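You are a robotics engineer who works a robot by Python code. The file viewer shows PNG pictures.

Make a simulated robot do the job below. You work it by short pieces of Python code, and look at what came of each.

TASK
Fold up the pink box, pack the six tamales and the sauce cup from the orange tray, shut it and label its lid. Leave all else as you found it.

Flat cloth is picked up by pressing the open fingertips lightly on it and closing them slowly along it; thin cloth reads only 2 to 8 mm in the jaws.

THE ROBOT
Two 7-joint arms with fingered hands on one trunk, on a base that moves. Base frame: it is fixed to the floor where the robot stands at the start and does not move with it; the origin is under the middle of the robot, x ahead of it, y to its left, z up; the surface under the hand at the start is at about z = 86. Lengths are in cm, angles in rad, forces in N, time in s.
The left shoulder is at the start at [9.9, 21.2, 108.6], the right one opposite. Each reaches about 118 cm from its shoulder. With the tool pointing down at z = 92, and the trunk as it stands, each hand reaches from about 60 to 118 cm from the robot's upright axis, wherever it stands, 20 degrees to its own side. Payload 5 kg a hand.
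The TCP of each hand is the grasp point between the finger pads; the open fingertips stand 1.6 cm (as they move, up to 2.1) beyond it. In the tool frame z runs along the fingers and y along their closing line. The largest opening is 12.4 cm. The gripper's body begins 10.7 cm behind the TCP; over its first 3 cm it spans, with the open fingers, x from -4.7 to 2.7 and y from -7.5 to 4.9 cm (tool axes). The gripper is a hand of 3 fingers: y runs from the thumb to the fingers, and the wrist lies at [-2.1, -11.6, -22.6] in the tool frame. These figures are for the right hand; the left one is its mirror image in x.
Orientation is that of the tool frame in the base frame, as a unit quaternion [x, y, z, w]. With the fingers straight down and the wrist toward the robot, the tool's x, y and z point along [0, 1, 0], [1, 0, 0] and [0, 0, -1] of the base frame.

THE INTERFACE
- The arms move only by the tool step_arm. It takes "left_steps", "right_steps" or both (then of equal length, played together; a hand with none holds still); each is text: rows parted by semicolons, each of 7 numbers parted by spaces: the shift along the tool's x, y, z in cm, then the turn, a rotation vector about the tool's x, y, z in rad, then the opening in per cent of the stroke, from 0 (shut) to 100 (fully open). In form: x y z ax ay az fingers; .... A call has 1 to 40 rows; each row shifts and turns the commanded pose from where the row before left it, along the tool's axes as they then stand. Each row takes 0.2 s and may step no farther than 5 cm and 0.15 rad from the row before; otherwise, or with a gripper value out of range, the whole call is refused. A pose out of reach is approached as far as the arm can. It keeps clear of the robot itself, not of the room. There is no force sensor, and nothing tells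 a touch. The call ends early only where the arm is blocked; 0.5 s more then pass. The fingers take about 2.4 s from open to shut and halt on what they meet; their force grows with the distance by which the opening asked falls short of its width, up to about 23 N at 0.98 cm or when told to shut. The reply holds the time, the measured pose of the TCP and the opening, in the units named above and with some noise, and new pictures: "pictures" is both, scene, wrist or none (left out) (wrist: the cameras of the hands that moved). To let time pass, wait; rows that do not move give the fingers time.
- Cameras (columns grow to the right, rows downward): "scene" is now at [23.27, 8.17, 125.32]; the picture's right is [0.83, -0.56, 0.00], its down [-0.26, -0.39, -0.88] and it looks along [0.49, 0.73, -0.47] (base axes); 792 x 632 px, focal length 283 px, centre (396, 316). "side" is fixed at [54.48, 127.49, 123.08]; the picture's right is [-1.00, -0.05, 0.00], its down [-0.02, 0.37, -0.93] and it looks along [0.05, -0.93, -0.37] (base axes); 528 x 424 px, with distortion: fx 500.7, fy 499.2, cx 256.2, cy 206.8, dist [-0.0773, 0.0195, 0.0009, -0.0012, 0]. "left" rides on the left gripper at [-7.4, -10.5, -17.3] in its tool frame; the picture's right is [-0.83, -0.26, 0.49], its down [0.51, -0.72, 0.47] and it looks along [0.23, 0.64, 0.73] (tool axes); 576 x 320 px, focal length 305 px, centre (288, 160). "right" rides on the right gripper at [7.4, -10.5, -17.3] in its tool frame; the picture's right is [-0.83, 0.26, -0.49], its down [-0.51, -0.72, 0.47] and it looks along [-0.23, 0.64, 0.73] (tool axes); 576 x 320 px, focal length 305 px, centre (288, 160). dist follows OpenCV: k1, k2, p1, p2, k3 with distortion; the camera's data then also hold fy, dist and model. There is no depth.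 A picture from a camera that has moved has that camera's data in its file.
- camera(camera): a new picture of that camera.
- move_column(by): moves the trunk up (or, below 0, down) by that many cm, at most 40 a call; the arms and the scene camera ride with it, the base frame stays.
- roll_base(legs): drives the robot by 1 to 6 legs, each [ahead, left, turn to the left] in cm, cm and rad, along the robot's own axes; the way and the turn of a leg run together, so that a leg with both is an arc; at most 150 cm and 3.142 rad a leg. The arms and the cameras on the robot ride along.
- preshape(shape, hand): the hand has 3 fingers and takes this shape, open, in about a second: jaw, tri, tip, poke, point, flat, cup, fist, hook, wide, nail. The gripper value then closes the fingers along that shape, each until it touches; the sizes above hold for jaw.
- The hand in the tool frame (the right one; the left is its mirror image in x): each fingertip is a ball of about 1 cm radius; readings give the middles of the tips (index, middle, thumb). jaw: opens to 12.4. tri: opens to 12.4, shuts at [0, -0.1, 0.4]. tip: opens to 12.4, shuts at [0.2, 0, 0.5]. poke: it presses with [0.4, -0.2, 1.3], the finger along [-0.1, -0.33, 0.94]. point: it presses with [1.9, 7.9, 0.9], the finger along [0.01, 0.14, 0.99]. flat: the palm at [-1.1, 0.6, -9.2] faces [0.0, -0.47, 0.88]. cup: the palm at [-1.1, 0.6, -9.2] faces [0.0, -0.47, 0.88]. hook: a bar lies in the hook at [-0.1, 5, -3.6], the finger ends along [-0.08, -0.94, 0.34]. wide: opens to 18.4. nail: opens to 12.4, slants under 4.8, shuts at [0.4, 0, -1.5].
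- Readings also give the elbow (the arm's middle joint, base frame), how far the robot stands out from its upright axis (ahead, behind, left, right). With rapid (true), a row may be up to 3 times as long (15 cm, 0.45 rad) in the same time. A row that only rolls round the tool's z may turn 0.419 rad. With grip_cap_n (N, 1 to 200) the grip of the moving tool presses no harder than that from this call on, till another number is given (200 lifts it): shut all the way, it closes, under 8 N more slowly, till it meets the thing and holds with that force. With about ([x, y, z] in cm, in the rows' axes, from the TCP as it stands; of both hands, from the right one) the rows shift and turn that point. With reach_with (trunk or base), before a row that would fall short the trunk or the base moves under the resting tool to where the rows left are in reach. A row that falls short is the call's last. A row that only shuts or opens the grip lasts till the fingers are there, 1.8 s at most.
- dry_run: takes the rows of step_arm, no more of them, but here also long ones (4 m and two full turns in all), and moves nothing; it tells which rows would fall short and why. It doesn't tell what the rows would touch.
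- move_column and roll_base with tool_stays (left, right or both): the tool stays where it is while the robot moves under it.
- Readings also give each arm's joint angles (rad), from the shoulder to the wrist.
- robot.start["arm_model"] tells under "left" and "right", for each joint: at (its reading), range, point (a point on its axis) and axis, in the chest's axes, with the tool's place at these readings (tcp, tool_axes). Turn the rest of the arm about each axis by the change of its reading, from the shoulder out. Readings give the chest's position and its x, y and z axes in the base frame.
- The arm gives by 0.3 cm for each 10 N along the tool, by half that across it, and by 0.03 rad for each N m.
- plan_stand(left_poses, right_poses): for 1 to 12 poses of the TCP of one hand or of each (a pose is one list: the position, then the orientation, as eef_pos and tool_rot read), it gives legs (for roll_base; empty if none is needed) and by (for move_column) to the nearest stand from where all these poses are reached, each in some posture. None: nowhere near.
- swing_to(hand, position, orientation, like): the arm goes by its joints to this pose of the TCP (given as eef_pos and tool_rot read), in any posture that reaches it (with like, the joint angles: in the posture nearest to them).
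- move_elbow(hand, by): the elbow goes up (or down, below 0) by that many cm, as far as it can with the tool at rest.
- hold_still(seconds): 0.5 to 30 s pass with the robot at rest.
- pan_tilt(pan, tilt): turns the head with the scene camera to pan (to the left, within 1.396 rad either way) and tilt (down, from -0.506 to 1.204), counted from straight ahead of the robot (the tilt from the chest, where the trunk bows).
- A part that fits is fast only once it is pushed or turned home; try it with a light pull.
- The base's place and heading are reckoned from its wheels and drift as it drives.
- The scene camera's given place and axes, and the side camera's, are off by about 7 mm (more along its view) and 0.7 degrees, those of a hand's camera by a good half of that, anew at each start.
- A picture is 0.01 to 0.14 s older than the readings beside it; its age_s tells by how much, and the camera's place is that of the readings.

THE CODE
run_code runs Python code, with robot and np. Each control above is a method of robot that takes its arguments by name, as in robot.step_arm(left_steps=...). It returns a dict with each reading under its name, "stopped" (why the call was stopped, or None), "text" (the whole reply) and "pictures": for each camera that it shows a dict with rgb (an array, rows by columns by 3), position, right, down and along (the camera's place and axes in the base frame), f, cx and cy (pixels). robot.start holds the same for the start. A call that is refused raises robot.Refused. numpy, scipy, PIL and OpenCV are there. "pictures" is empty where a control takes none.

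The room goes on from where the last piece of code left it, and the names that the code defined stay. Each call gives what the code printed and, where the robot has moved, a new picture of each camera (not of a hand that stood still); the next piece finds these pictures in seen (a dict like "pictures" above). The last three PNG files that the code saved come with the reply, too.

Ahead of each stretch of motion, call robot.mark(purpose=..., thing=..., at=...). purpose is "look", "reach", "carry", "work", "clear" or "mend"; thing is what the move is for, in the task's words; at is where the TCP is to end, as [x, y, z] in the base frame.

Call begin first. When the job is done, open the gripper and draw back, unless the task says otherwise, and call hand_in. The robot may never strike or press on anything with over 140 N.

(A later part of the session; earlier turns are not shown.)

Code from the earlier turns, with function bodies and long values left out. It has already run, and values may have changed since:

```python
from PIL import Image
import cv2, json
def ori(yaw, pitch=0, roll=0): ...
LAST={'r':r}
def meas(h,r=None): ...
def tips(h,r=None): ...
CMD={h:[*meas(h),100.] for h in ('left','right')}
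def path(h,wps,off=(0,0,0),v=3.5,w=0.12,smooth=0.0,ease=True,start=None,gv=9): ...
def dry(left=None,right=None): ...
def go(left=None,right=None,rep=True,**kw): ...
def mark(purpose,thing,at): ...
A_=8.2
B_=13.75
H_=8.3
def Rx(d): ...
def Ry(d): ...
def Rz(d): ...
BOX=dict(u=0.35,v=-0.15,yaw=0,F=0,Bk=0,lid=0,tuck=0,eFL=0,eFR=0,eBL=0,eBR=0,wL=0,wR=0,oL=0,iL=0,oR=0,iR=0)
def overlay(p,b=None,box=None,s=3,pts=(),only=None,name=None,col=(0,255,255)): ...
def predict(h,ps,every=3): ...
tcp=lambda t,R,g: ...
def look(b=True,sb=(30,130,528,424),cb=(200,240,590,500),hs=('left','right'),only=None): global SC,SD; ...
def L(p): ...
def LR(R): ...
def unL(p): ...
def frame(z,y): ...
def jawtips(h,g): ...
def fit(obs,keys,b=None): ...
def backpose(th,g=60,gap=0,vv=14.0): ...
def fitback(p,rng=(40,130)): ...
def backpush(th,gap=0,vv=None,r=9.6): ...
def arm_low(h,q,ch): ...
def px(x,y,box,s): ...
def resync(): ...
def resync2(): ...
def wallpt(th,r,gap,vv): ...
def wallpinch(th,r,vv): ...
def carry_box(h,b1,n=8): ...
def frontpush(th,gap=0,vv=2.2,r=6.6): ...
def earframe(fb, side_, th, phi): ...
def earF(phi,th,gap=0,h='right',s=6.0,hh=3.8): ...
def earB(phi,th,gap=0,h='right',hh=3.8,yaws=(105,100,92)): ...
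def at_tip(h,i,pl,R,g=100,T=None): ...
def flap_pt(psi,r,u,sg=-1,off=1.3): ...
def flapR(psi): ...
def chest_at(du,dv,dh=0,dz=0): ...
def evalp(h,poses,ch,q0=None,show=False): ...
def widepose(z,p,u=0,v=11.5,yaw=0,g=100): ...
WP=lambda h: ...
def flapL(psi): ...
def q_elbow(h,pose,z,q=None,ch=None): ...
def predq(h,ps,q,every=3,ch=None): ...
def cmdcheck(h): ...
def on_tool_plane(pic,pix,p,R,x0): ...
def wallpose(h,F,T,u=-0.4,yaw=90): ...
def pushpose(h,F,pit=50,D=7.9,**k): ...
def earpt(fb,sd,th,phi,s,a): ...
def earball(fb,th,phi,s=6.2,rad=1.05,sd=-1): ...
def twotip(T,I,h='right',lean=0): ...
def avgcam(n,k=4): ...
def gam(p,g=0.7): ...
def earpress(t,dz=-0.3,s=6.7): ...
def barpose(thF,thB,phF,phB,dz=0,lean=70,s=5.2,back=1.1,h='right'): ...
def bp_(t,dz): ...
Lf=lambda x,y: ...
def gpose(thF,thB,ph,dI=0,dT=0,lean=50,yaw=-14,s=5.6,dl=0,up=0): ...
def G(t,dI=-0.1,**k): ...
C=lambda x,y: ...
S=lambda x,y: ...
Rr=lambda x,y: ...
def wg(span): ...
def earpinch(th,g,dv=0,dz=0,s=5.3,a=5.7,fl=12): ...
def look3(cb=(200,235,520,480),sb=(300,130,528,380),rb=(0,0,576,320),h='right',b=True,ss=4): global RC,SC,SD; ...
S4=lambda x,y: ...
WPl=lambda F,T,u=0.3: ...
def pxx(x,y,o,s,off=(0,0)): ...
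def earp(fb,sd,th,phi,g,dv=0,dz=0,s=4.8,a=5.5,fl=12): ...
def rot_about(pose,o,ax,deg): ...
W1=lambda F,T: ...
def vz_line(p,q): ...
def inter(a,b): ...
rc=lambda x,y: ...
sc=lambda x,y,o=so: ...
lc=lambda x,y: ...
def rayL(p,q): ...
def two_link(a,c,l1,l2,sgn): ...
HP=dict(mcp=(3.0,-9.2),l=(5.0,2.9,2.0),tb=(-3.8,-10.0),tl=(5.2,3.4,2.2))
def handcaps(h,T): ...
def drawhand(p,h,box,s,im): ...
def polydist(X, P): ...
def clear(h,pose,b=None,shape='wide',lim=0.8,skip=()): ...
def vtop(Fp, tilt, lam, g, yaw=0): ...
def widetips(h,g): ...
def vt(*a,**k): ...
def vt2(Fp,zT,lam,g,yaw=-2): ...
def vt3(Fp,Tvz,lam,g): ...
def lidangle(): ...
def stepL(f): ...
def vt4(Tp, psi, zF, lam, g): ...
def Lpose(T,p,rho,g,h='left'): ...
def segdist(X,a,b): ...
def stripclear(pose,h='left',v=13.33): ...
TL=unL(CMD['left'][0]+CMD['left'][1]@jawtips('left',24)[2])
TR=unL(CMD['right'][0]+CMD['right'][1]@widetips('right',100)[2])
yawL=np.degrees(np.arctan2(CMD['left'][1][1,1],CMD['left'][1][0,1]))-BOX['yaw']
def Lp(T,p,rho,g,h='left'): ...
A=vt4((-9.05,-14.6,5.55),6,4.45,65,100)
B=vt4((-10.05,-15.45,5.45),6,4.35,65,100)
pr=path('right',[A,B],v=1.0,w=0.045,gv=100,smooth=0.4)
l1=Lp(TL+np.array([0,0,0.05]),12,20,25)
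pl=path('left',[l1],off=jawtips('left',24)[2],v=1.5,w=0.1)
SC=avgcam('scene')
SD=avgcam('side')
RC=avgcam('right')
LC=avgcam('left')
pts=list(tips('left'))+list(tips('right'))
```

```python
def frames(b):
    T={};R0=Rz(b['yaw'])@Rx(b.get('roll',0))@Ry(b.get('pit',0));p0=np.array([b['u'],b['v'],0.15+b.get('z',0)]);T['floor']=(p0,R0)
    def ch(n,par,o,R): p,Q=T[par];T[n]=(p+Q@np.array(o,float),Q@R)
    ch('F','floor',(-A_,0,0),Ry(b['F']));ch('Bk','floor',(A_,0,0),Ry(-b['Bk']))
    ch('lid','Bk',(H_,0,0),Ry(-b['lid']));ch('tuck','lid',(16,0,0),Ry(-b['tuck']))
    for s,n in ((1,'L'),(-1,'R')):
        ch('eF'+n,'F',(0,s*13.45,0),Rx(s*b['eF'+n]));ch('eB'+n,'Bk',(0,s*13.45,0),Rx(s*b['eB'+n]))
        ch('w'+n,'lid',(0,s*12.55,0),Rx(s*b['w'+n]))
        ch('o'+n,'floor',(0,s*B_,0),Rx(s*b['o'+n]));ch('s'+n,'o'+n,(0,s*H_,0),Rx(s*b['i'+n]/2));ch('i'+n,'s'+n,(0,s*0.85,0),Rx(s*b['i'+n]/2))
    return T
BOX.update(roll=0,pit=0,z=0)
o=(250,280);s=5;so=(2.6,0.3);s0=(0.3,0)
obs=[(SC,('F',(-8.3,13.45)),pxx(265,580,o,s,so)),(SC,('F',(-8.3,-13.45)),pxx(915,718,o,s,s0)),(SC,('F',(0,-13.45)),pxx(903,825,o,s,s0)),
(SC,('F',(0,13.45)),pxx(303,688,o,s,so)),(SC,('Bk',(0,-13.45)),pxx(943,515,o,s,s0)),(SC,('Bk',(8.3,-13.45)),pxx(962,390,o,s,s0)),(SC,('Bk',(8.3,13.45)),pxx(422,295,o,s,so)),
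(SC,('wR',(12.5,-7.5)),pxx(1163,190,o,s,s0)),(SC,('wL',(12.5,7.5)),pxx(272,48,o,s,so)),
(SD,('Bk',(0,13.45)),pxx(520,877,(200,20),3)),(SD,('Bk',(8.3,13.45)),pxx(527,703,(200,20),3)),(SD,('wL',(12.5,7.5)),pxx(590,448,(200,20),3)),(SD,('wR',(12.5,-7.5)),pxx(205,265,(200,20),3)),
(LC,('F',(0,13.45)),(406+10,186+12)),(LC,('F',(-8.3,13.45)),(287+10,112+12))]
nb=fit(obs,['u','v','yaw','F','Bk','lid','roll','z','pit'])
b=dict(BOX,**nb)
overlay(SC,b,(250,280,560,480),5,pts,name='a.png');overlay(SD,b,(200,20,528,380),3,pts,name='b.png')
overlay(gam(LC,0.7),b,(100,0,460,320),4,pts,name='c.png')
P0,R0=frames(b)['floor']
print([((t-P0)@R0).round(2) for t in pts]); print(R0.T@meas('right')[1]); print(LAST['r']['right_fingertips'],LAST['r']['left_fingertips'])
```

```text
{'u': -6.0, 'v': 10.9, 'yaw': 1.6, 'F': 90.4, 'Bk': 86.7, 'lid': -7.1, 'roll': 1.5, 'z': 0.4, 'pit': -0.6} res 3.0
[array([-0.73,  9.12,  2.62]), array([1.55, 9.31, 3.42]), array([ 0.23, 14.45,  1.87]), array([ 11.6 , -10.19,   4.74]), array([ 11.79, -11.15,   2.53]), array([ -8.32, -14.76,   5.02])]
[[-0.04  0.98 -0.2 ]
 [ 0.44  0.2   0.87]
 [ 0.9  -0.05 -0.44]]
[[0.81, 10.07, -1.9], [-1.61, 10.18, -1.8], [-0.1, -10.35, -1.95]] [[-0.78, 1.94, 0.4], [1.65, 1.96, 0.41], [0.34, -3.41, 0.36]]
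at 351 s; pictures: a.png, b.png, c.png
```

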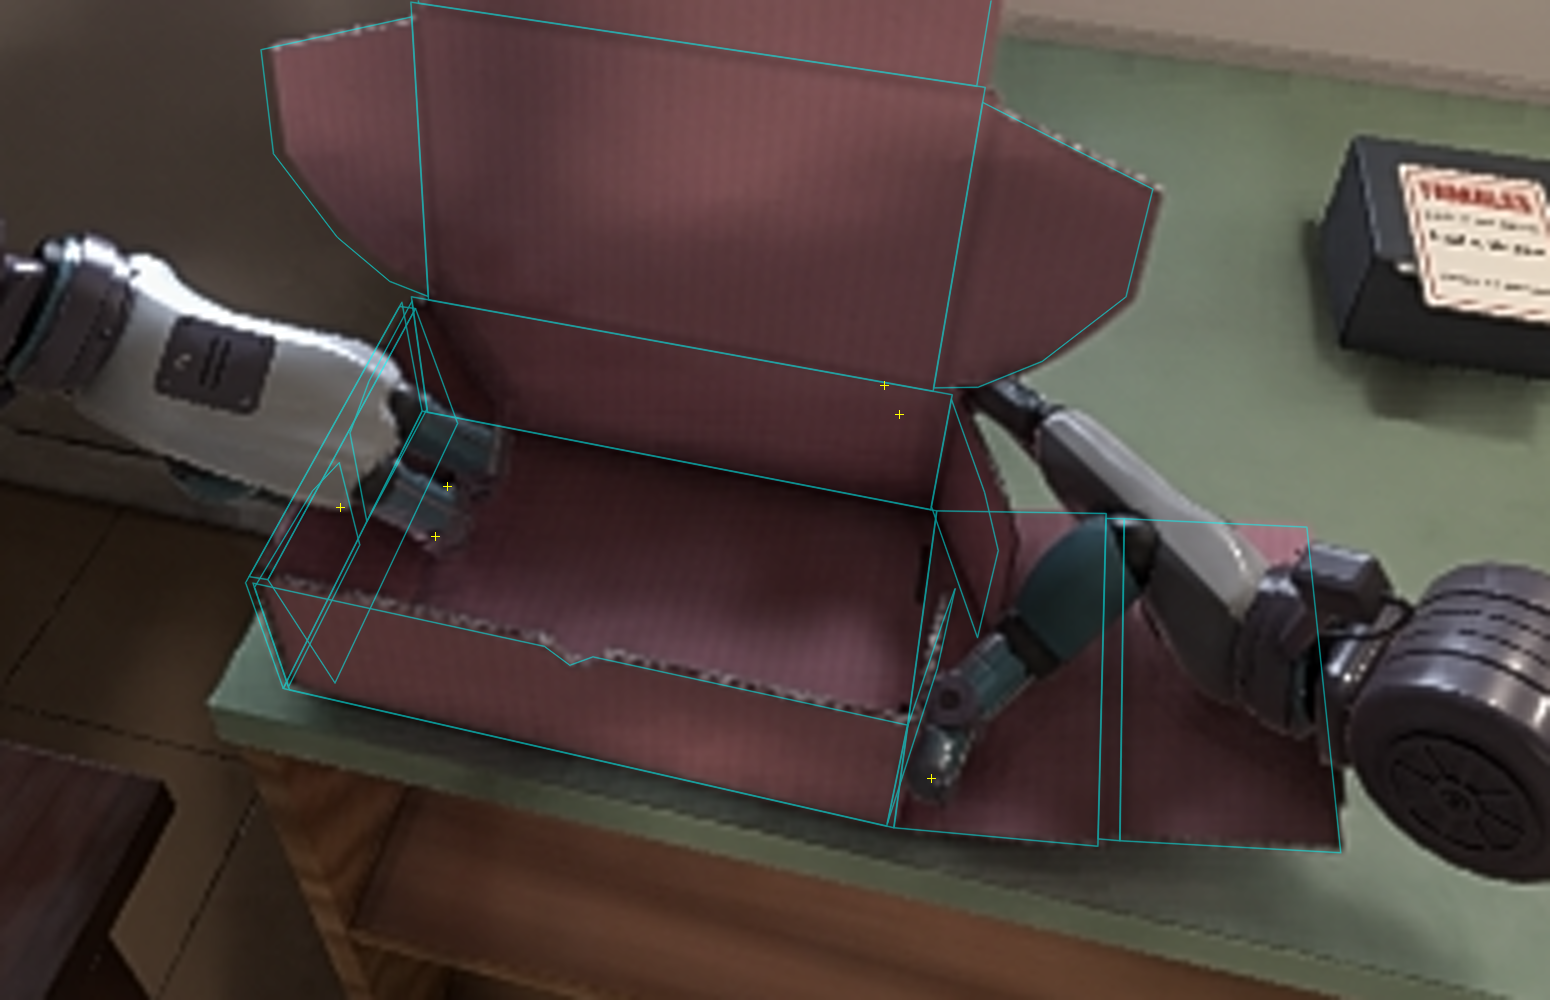

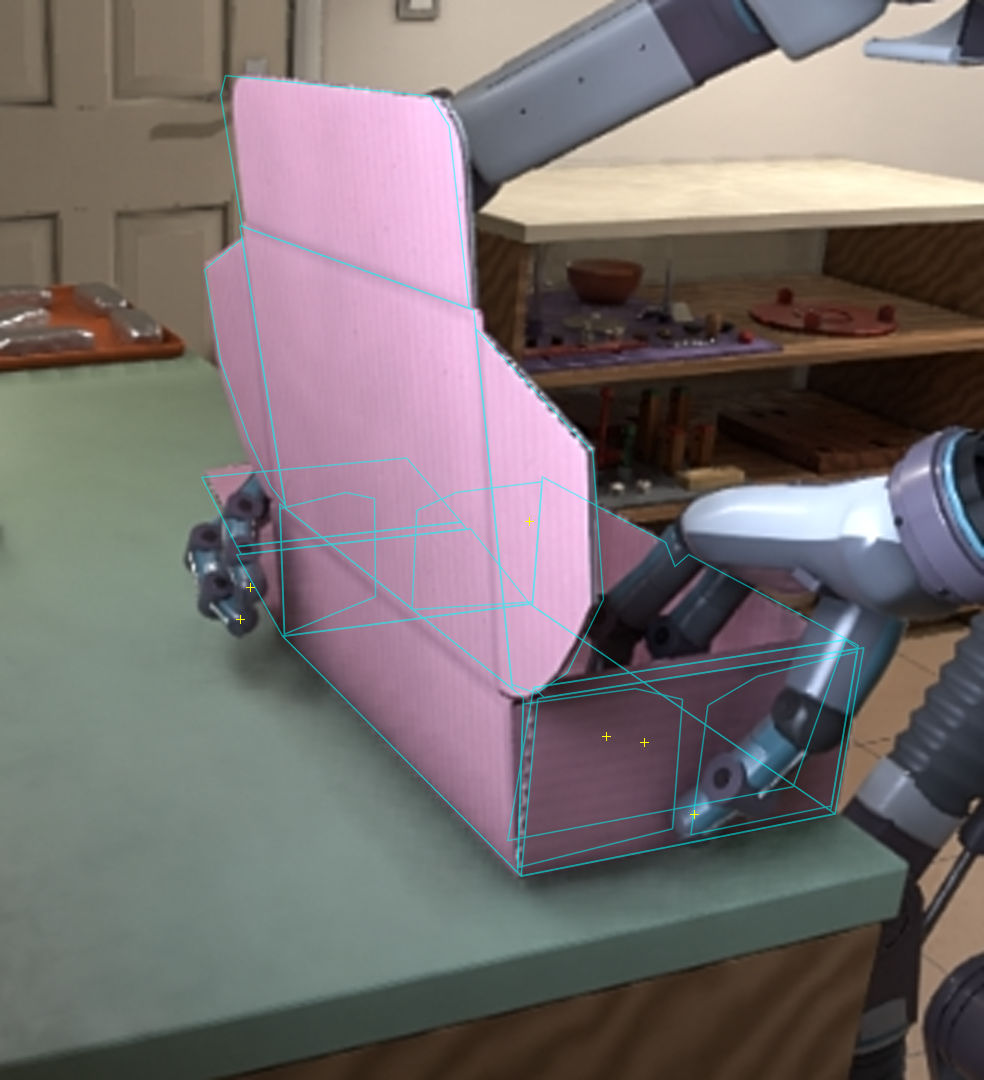

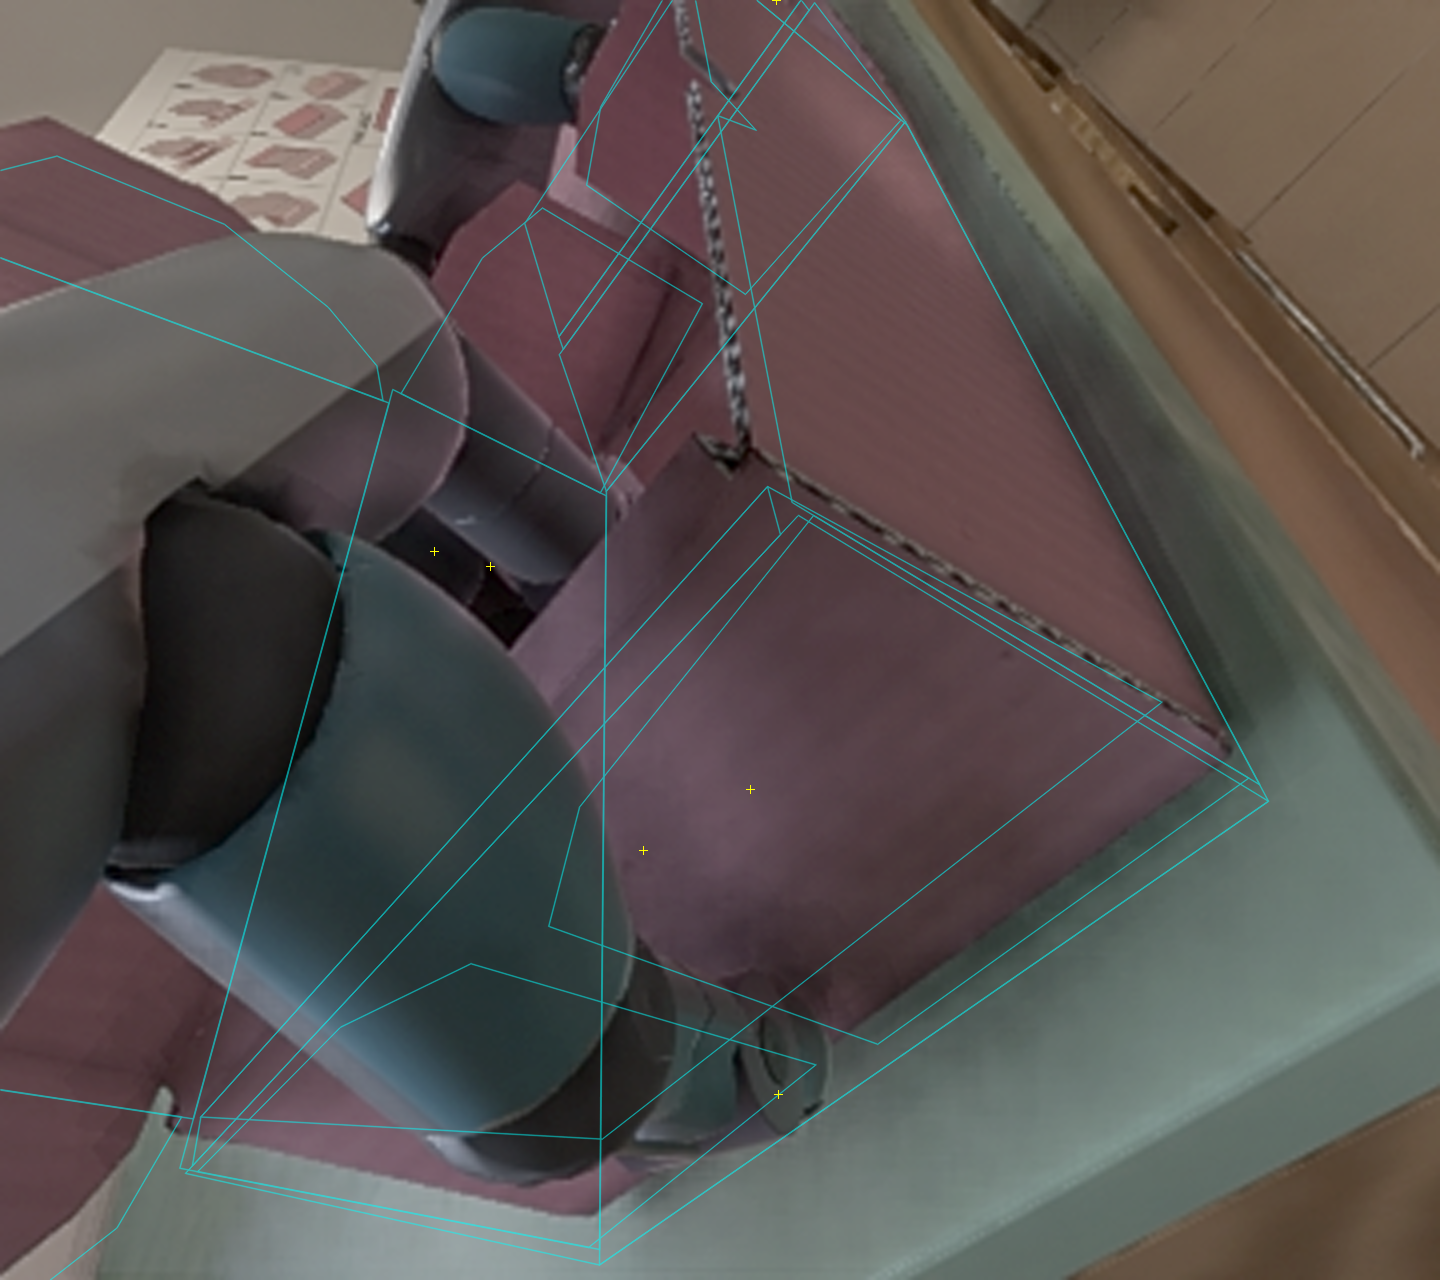

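```python
def pathp(h,poses,off,**kw):
    off=np.array(off,float);return path(h,[[p+R@off,R,g] for p,R,g in poses],off=off,**kw)
BOX.update(u=-6.0,v=11.27,yaw=1.8,F=85,Bk=82,lid=0,roll=0,pit=0,z=0)
l1=Lp((0.25,14.55,1.9),12,20,25)
pl=pathp('left',[l1],jawtips('left',25)[2],v=0.6,w=0.1)
Tn=unL(CMD['right'][0]+CMD['right'][1]@widetips('right',100)[2]);print(Tn)
A=vt4((Tn[0]-0.2,-15.35,5.4),9,4.35,65,100);B=vt4((-9.95,-15.15,5.4),5,4.35,65,100)
pr=[CMD['right']]*3+path('right',[A,B],v=0.6,w=0.045,gv=100,smooth=0.4)
print(len(pl),len(pr));print([(q[0]+q[1]@jawtips('left',25)[2]).round(2) for q in pl]);print([unL(q[0]+q[1]@widetips('right',100)[2]).round(2) for q in pr])
print([unL(B[0]+B[1]@t).round(2) for t in widetips('right',100)])
mark('mend','pink box',B[0])
go(left=pl,right=pr)
def snap(b=None,cb=(250,280,560,480),sb=(200,20,528,380)):
    global SC,SD,RC,LC,pts
    SC=avgcam('scene');SD=avgcam('side');RC=avgcam('right');LC=avgcam('left');b=b or BOX
    pts=list(tips('left'))+list(tips('right'))
    overlay(SC,b,cb,5,pts,name='a.png');overlay(SD,b,sb,3,pts,name='b.png')
    Image.fromarray(np.vstack([cv2.resize(gam(X,0.7)['rgb'],None,fx=2,fy=2,interpolation=cv2.INTER_CUBIC) for X in (RC,LC)])).save('c.png')
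    print('R tips local',[unL(t).round(2) for t in tips('right')],LAST['r']['right_fingertips']);print('L tips local',[unL(t).round(2) for t in tips('left')],LAST['r']['left_fingertips'])
snap()
```

```text
[ -8.15 -14.48   5.57]
6 10
[array([-6.68, 24.23,  2.71]), array([-6.59, 24.53,  2.56]), array([-6.47, 24.95,  2.35]), array([-6.34, 25.37,  2.13]), array([-6.25, 25.67,  1.98]), array([-6.21, 25.82,  1.9 ])]
[array([ -8.15, -14.48,   5.57]), array([ -8.15, -14.48,   5.57]), array([ -8.15, -14.48,   5.57]), array([ -8.18, -14.6 ,   5.56]), array([ -8.24, -14.86,   5.55]), array([ -8.4 , -15.17,   5.52]), array([ -8.84, -15.19,   5.52]), array([ -9.38, -15.12,   5.52]), array([ -9.76, -15.07,   5.52]), array([ -9.95, -15.05,   5.52])]
[array([ 10.23, -12.87,   5.58]), array([ 10.28, -13.91,   3.36]), array([ -9.95, -15.05,   5.52])]
left tcp [-6.53 23.32  2.8 ] err [-0.08  0.01  0.02] rot err [-0.23 -0.04  0.08] w 3.23 elbow [-53.  54.  14.] q [ 0.41  0.92 -0.06  2.02  1.65 -1.2  -1.34]
   tips [[-7.27, 20.72, 2.51], [-4.95, 21.04, 3.45], [-6.26, 26.0, 1.93]]
right tcp [-5.63 -1.22  4.16] err [-0.03 -0.05 -0.2 ] rot err [-0.03  0.08  0.14] w 18.33 elbow [-39. -61.  14.] q [ 0.92  0.85 -1.05  2.09  0.76 -0.37  1.44]
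   tips [[4.61, -1.36, 5.36], [4.72, -2.29, 3.09], [-15.48, -4.16, 5.26]]
R tips local [array([ 10.21, -12.96,   5.36]), array([ 10.29, -13.89,   3.09]), array([ -9.96, -15.12,   5.26])] [[0.84, 10.1, -1.91], [-1.61, 10.18, -1.8], [-0.07, -10.17, -1.87]]
L tips local [array([-0.97,  9.48,  2.51]), array([1.36, 9.73, 3.45]), array([ 0.2 , 14.74,  1.93])] [[-0.88, 2.52, 0.53], [1.63, 2.3, 0.4], [0.04, -2.81, 0.35]]
at 354 s; pictures: scene, right, left, side, a.png, b.png, c.png
```

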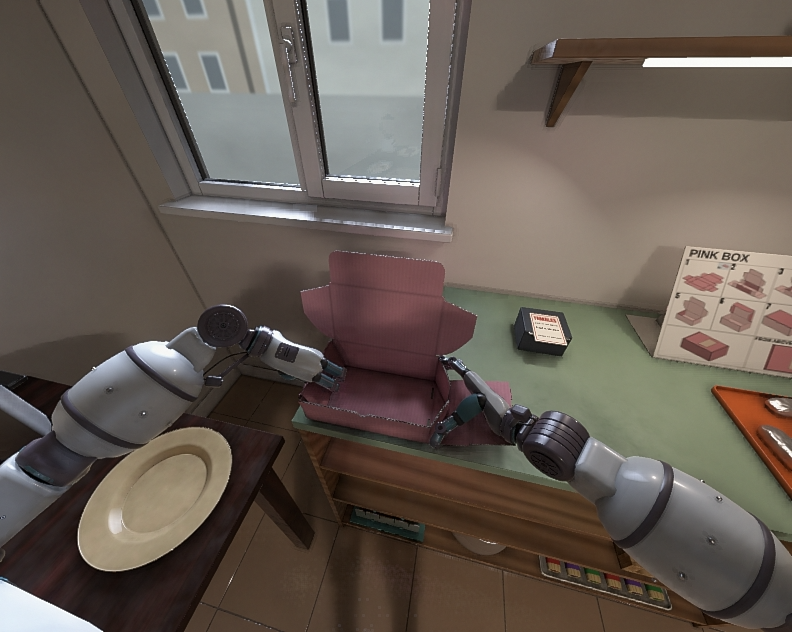

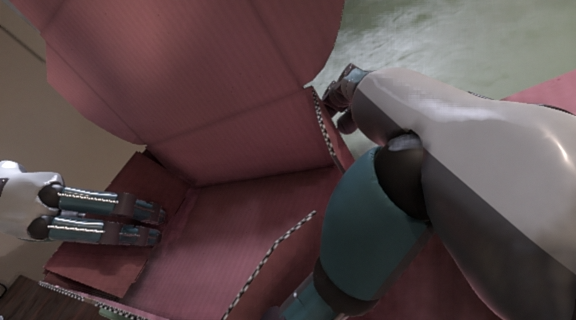

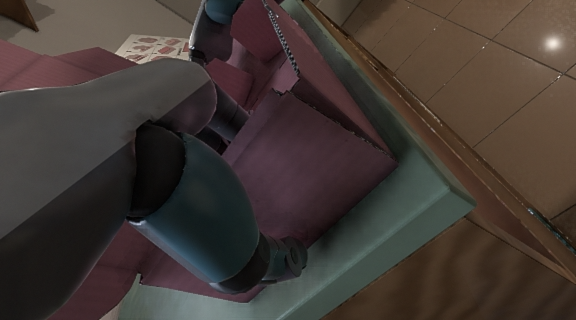

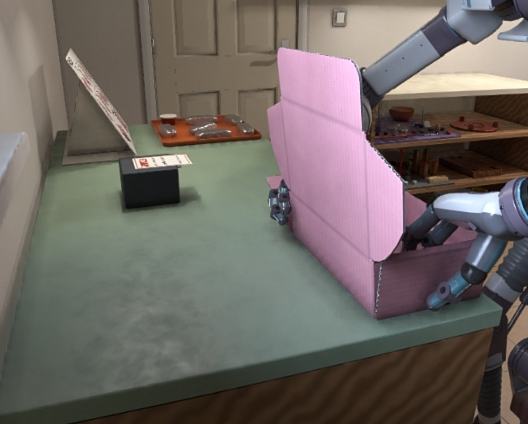

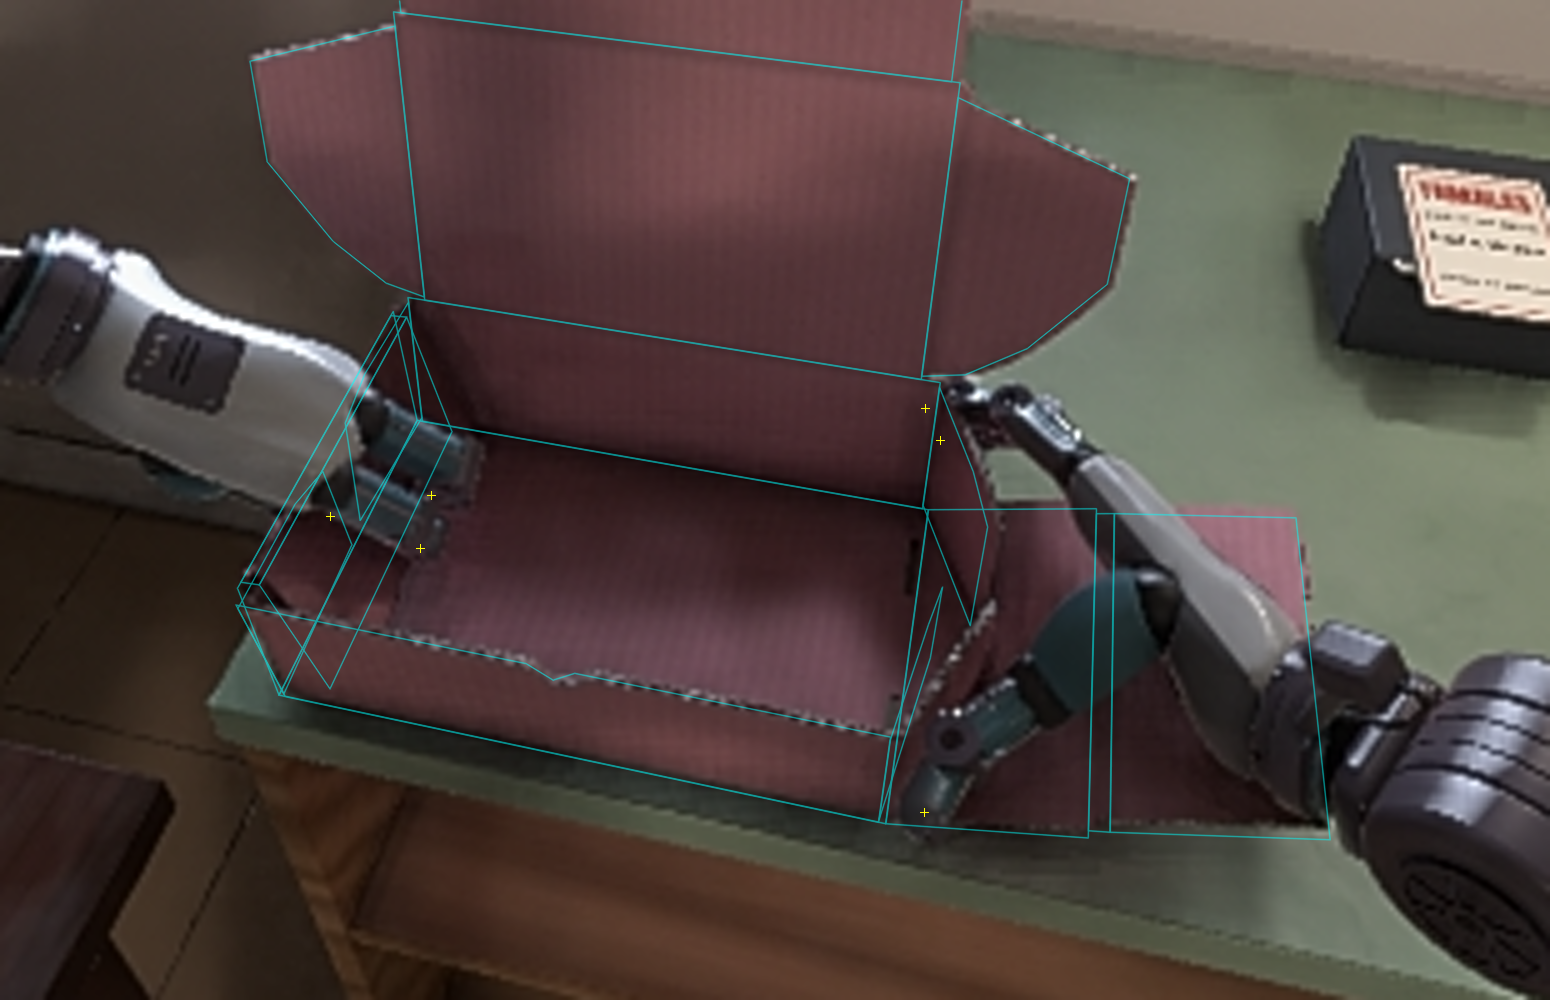

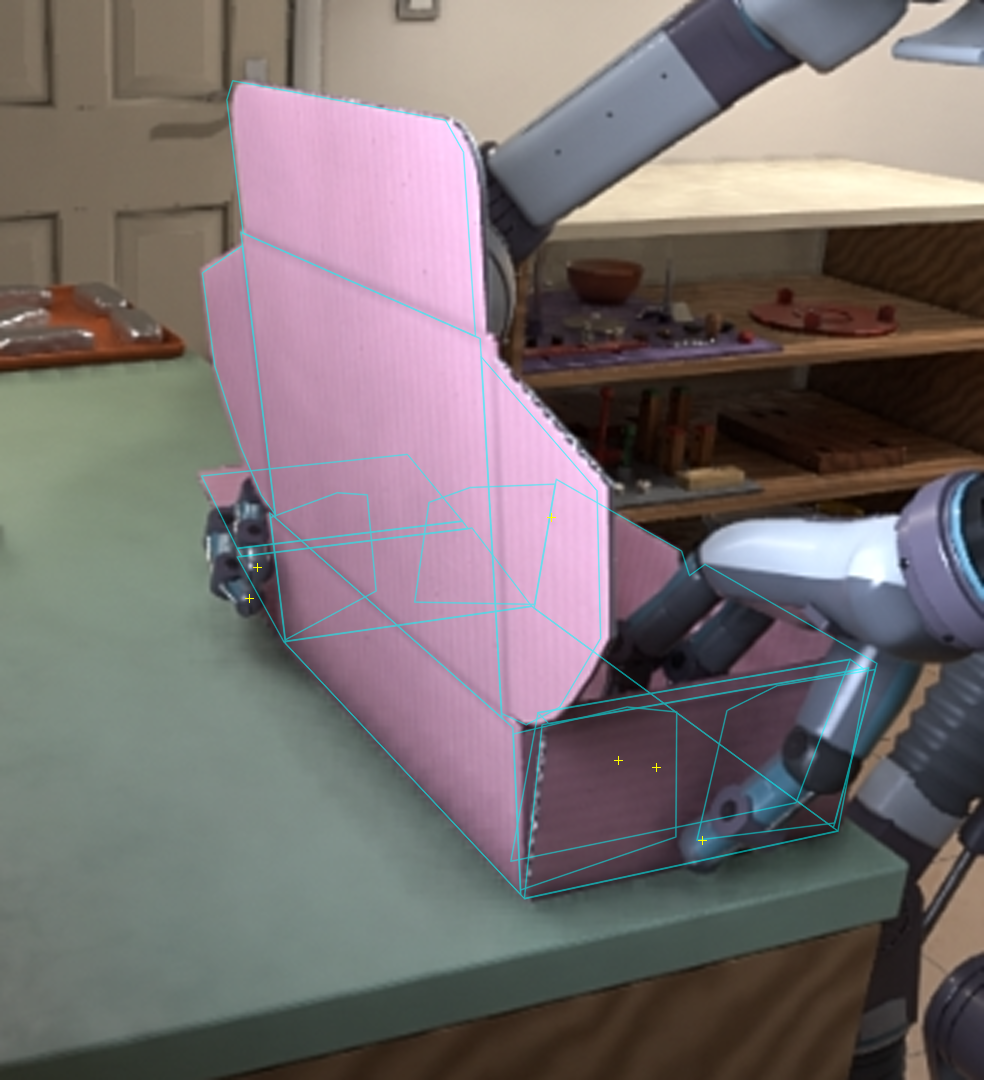

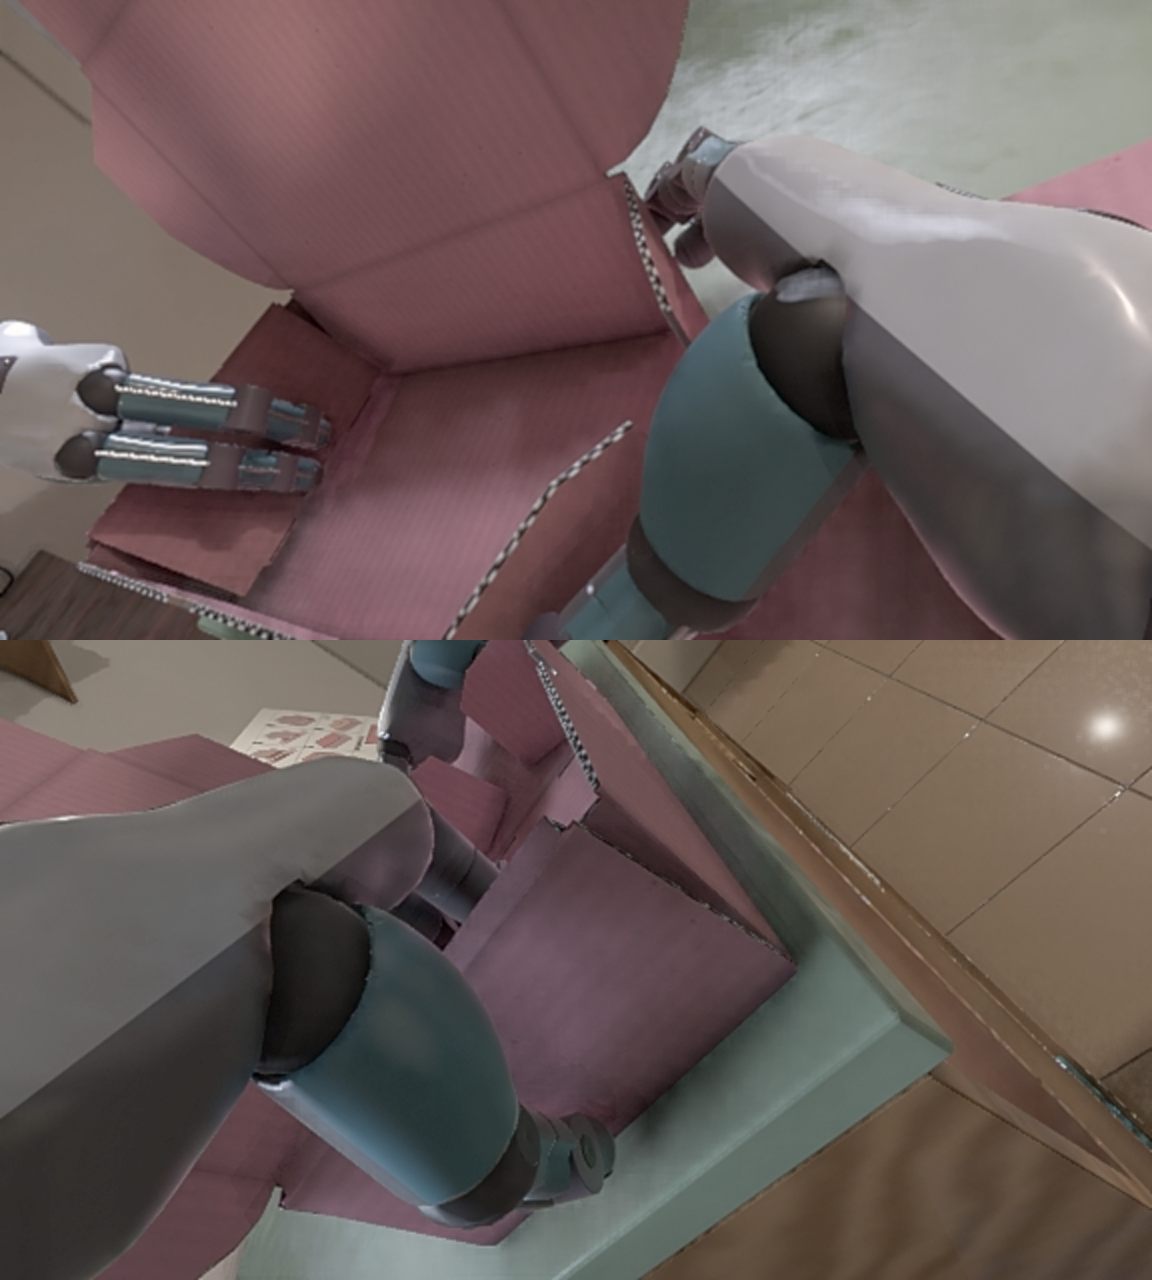

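```python
mark('work','pink box',CMD['right'][0])
c=CMD['right']
go(right=[[c[0],c[1],82],[c[0],c[1],82],[c[0],c[1],82]])
snap()
```

```text
right tcp [-5.57 -1.27  4.18] err [ 0.03 -0.1  -0.18] rot err [ 0.11  0.15 -0.01] w 16.93 elbow [-39. -61.  14.] q [ 0.92  0.85 -1.05  2.09  0.75 -0.37  1.44]
   tips [[3.67, -0.78, 4.97], [3.72, -1.83, 2.91], [-14.69, -3.39, 4.87]]
R tips local [array([  9.29, -12.35,   4.97]), array([  9.3 , -13.4 ,   2.91]), array([ -9.14, -14.38,   4.87])] [[0.78, 9.2, -1.03], [-1.54, 9.2, -1.11], [-0.12, -9.32, -1.07]]
L tips local [array([-0.84,  9.6 ,  2.6 ]), array([1.49, 9.98, 3.43]), array([ 0.39, 14.94,  1.85])] [[-0.86, 2.41, 0.52], [1.62, 2.04, 0.46], [0.05, -3.05, 0.51]]
at 355 s; pictures: scene, right, left, side, a.png, b.png, c.png
```

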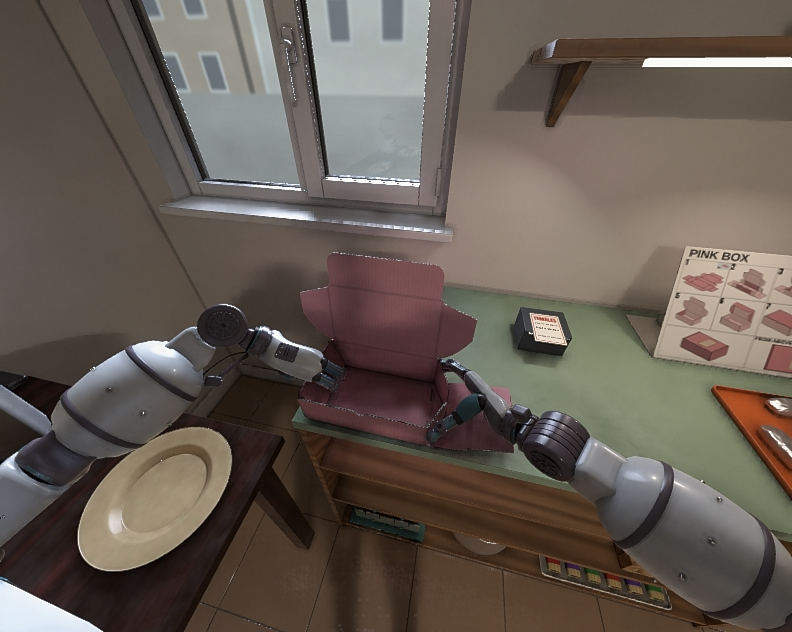

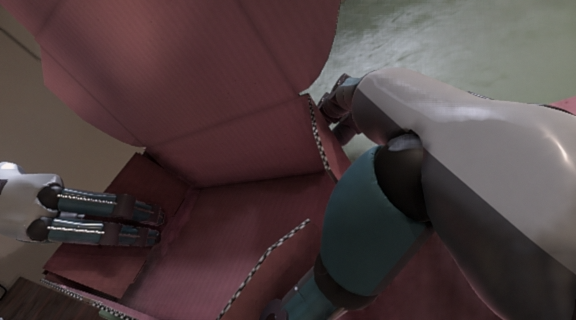

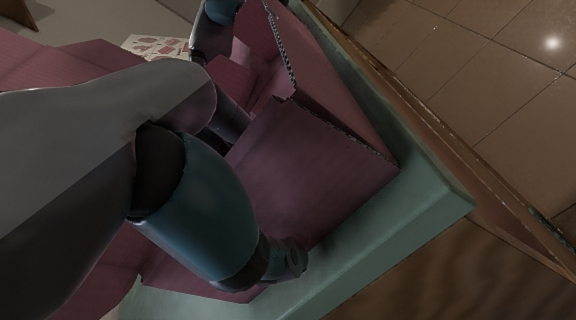

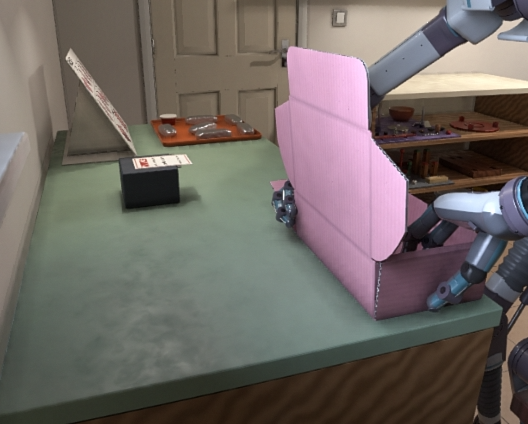

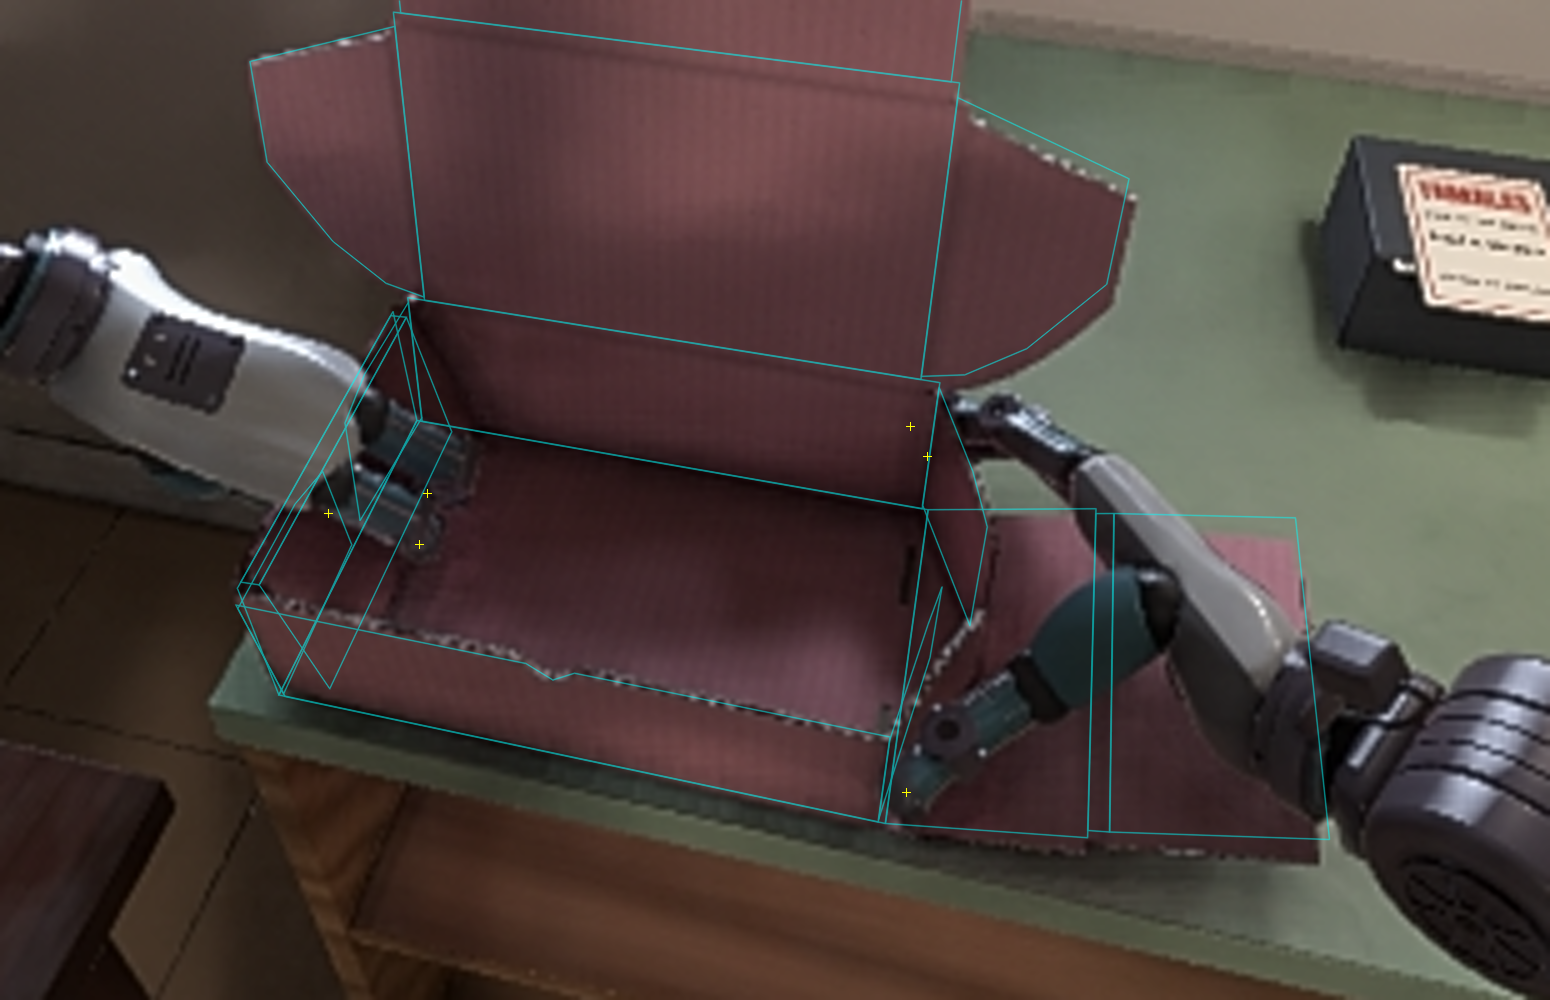

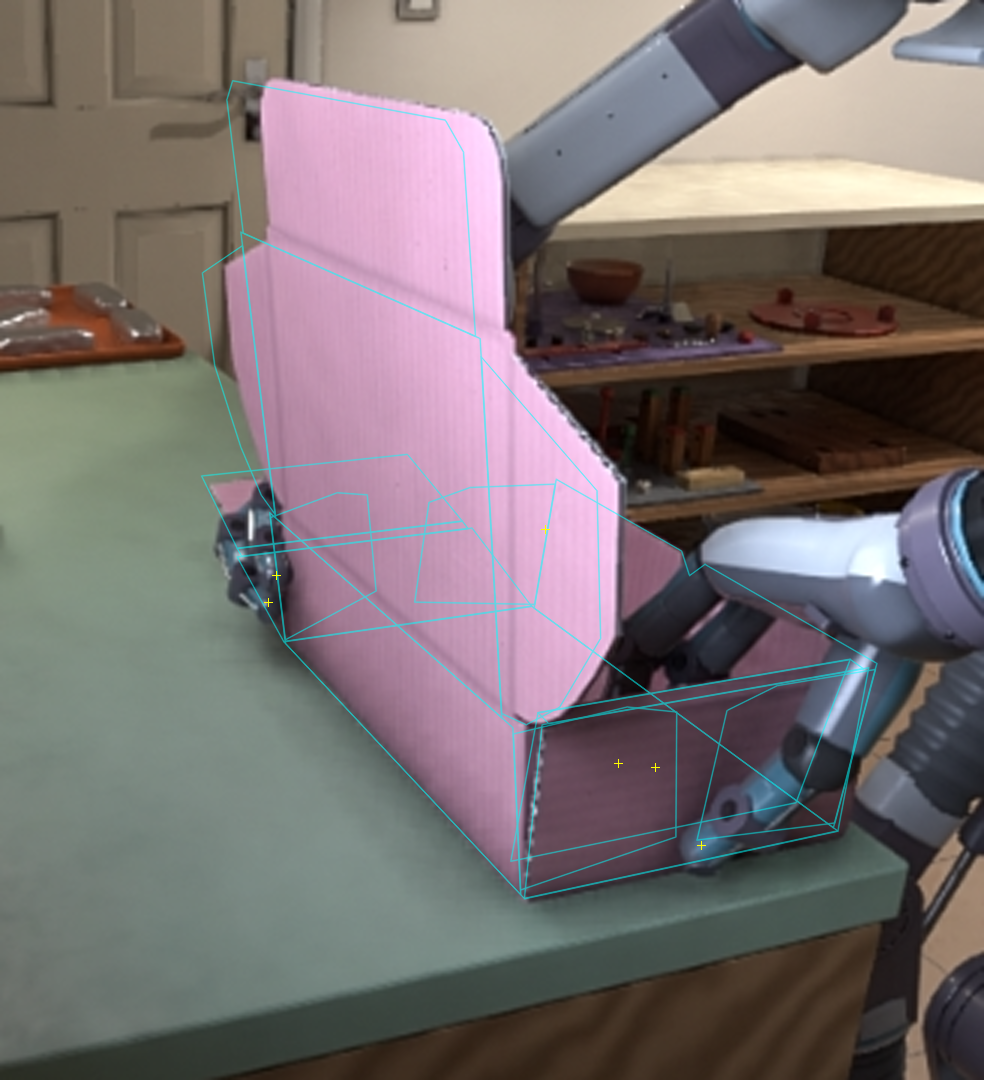

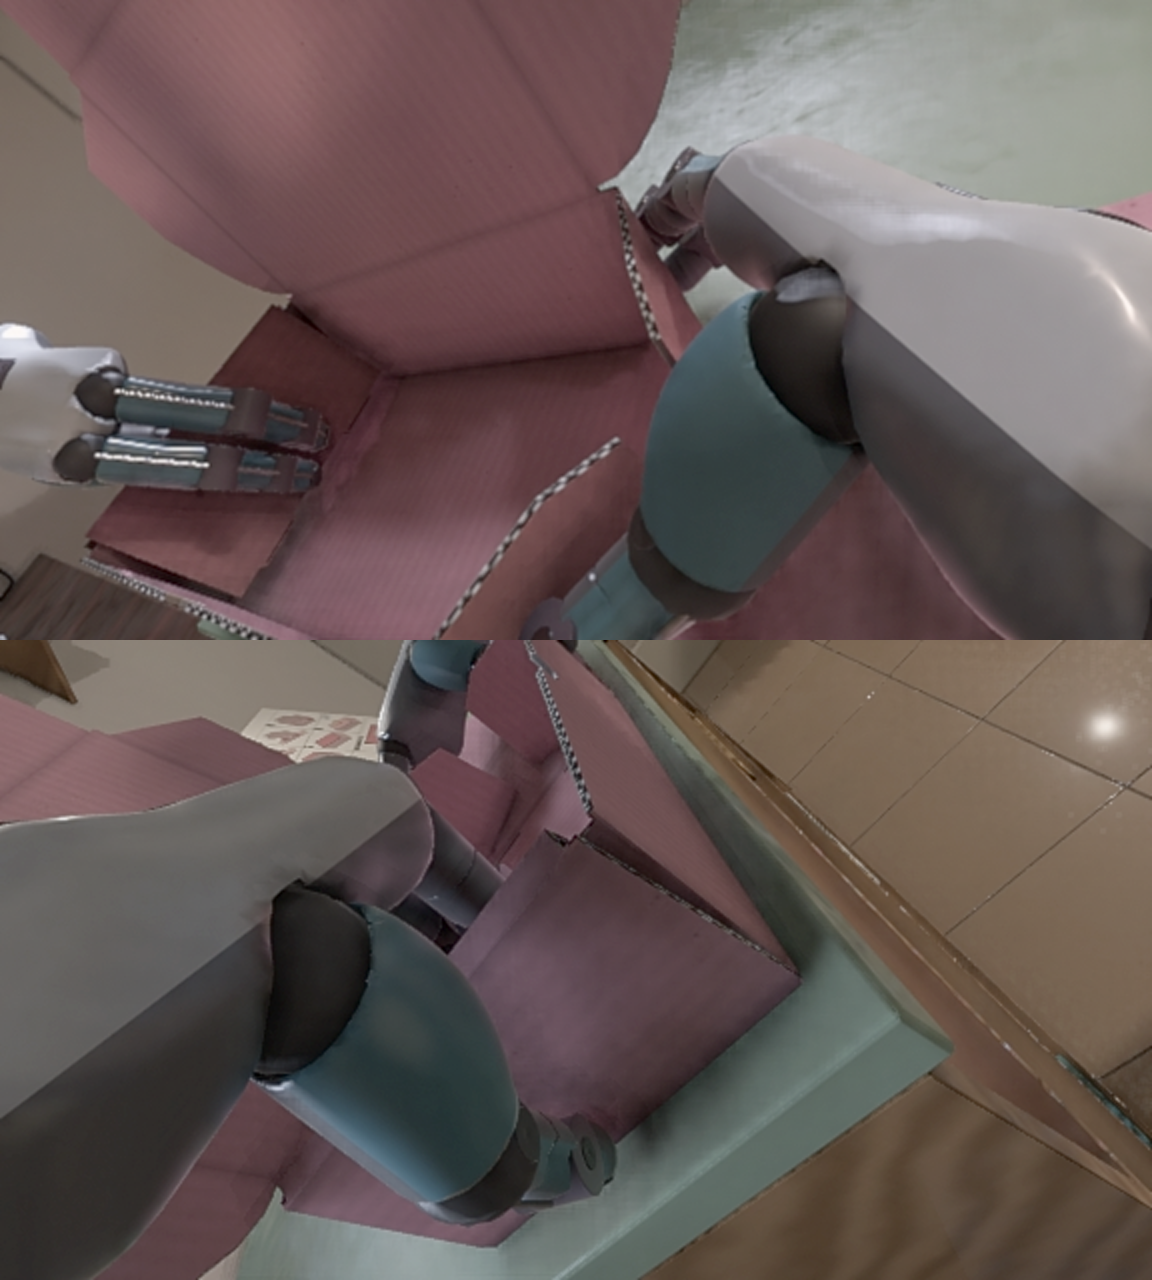

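```python
o=(250,280);s=5
obs=[(SC,('F',(-8.3,13.45)),pxx(243,592,o,s,(1.3,0.3))),(SC,('F',(-8.3,-13.45)),pxx(893,738,o,s,s0)),(SC,('F',(0,-13.45)),pxx(880,833,o,s,s0)),
(SC,('F',(0,13.45)),pxx(283,695,o,s,(1.3,0.3))),(SC,('Bk',(0,-13.45)),pxx(925,515,o,s,s0)),(SC,('Bk',(8.3,-13.45)),pxx(942,395,o,s,s0)),(SC,('Bk',(8.3,13.45)),pxx(412,297,o,s,(1.3,0.3))),
(SC,('wR',(12.5,-7.5)),pxx(1138,199,o,s,s0)),(SC,('wL',(12.5,7.5)),pxx(248,62,o,s,(1.3,0.3))),
(SD,('Bk',(0,13.45)),pxx(527,895,(200,20),3)),(SD,('wL',(12.5,7.5)),pxx(622,484,(200,20),3)),(SD,('wR',(12.5,-7.5)),pxx(225,267,(200,20),3)),
(LC,('F',(0,13.45)),(400+10,169+12)),(LC,('F',(-8.3,13.45)),(296+10,88+12))]
nb=fit(obs,['u','v','yaw','F','Bk'],dict(BOX,lid=-0.5))
b=dict(BOX,**nb)
P0,R0=frames(b)['floor']
print([((t-P0)@R0).round(2) for t in pts]); print(R0.T@meas('right')[1])
overlay(gam(SC,0.7),b,(400,345,480,455),12,pts,name='a.png');overlay(gam(RC,0.7),b,(0,60,400,320),4,pts,name='b.png')
overlay(gam(LC,0.7),None,(220,0,420,200),6,name='c.png')
```

```text
{'u': -6.3, 'v': 11.6, 'yaw': 0.8, 'F': 85.9, 'Bk': 84.6} res 3.3
[array([-0.72,  9.24,  2.45]), array([1.61, 9.66, 3.28]), array([ 0.42, 14.6 ,  1.7 ]), array([  9.8 , -12.52,   4.82]), array([  9.84, -13.58,   2.76]), array([ -8.59, -14.88,   4.72])]
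[[-0.01  0.99 -0.11]
 [ 0.42  0.1   0.9 ]
 [ 0.91 -0.04 -0.42]]
at 355 s; pictures: a.png, b.png, c.png
```

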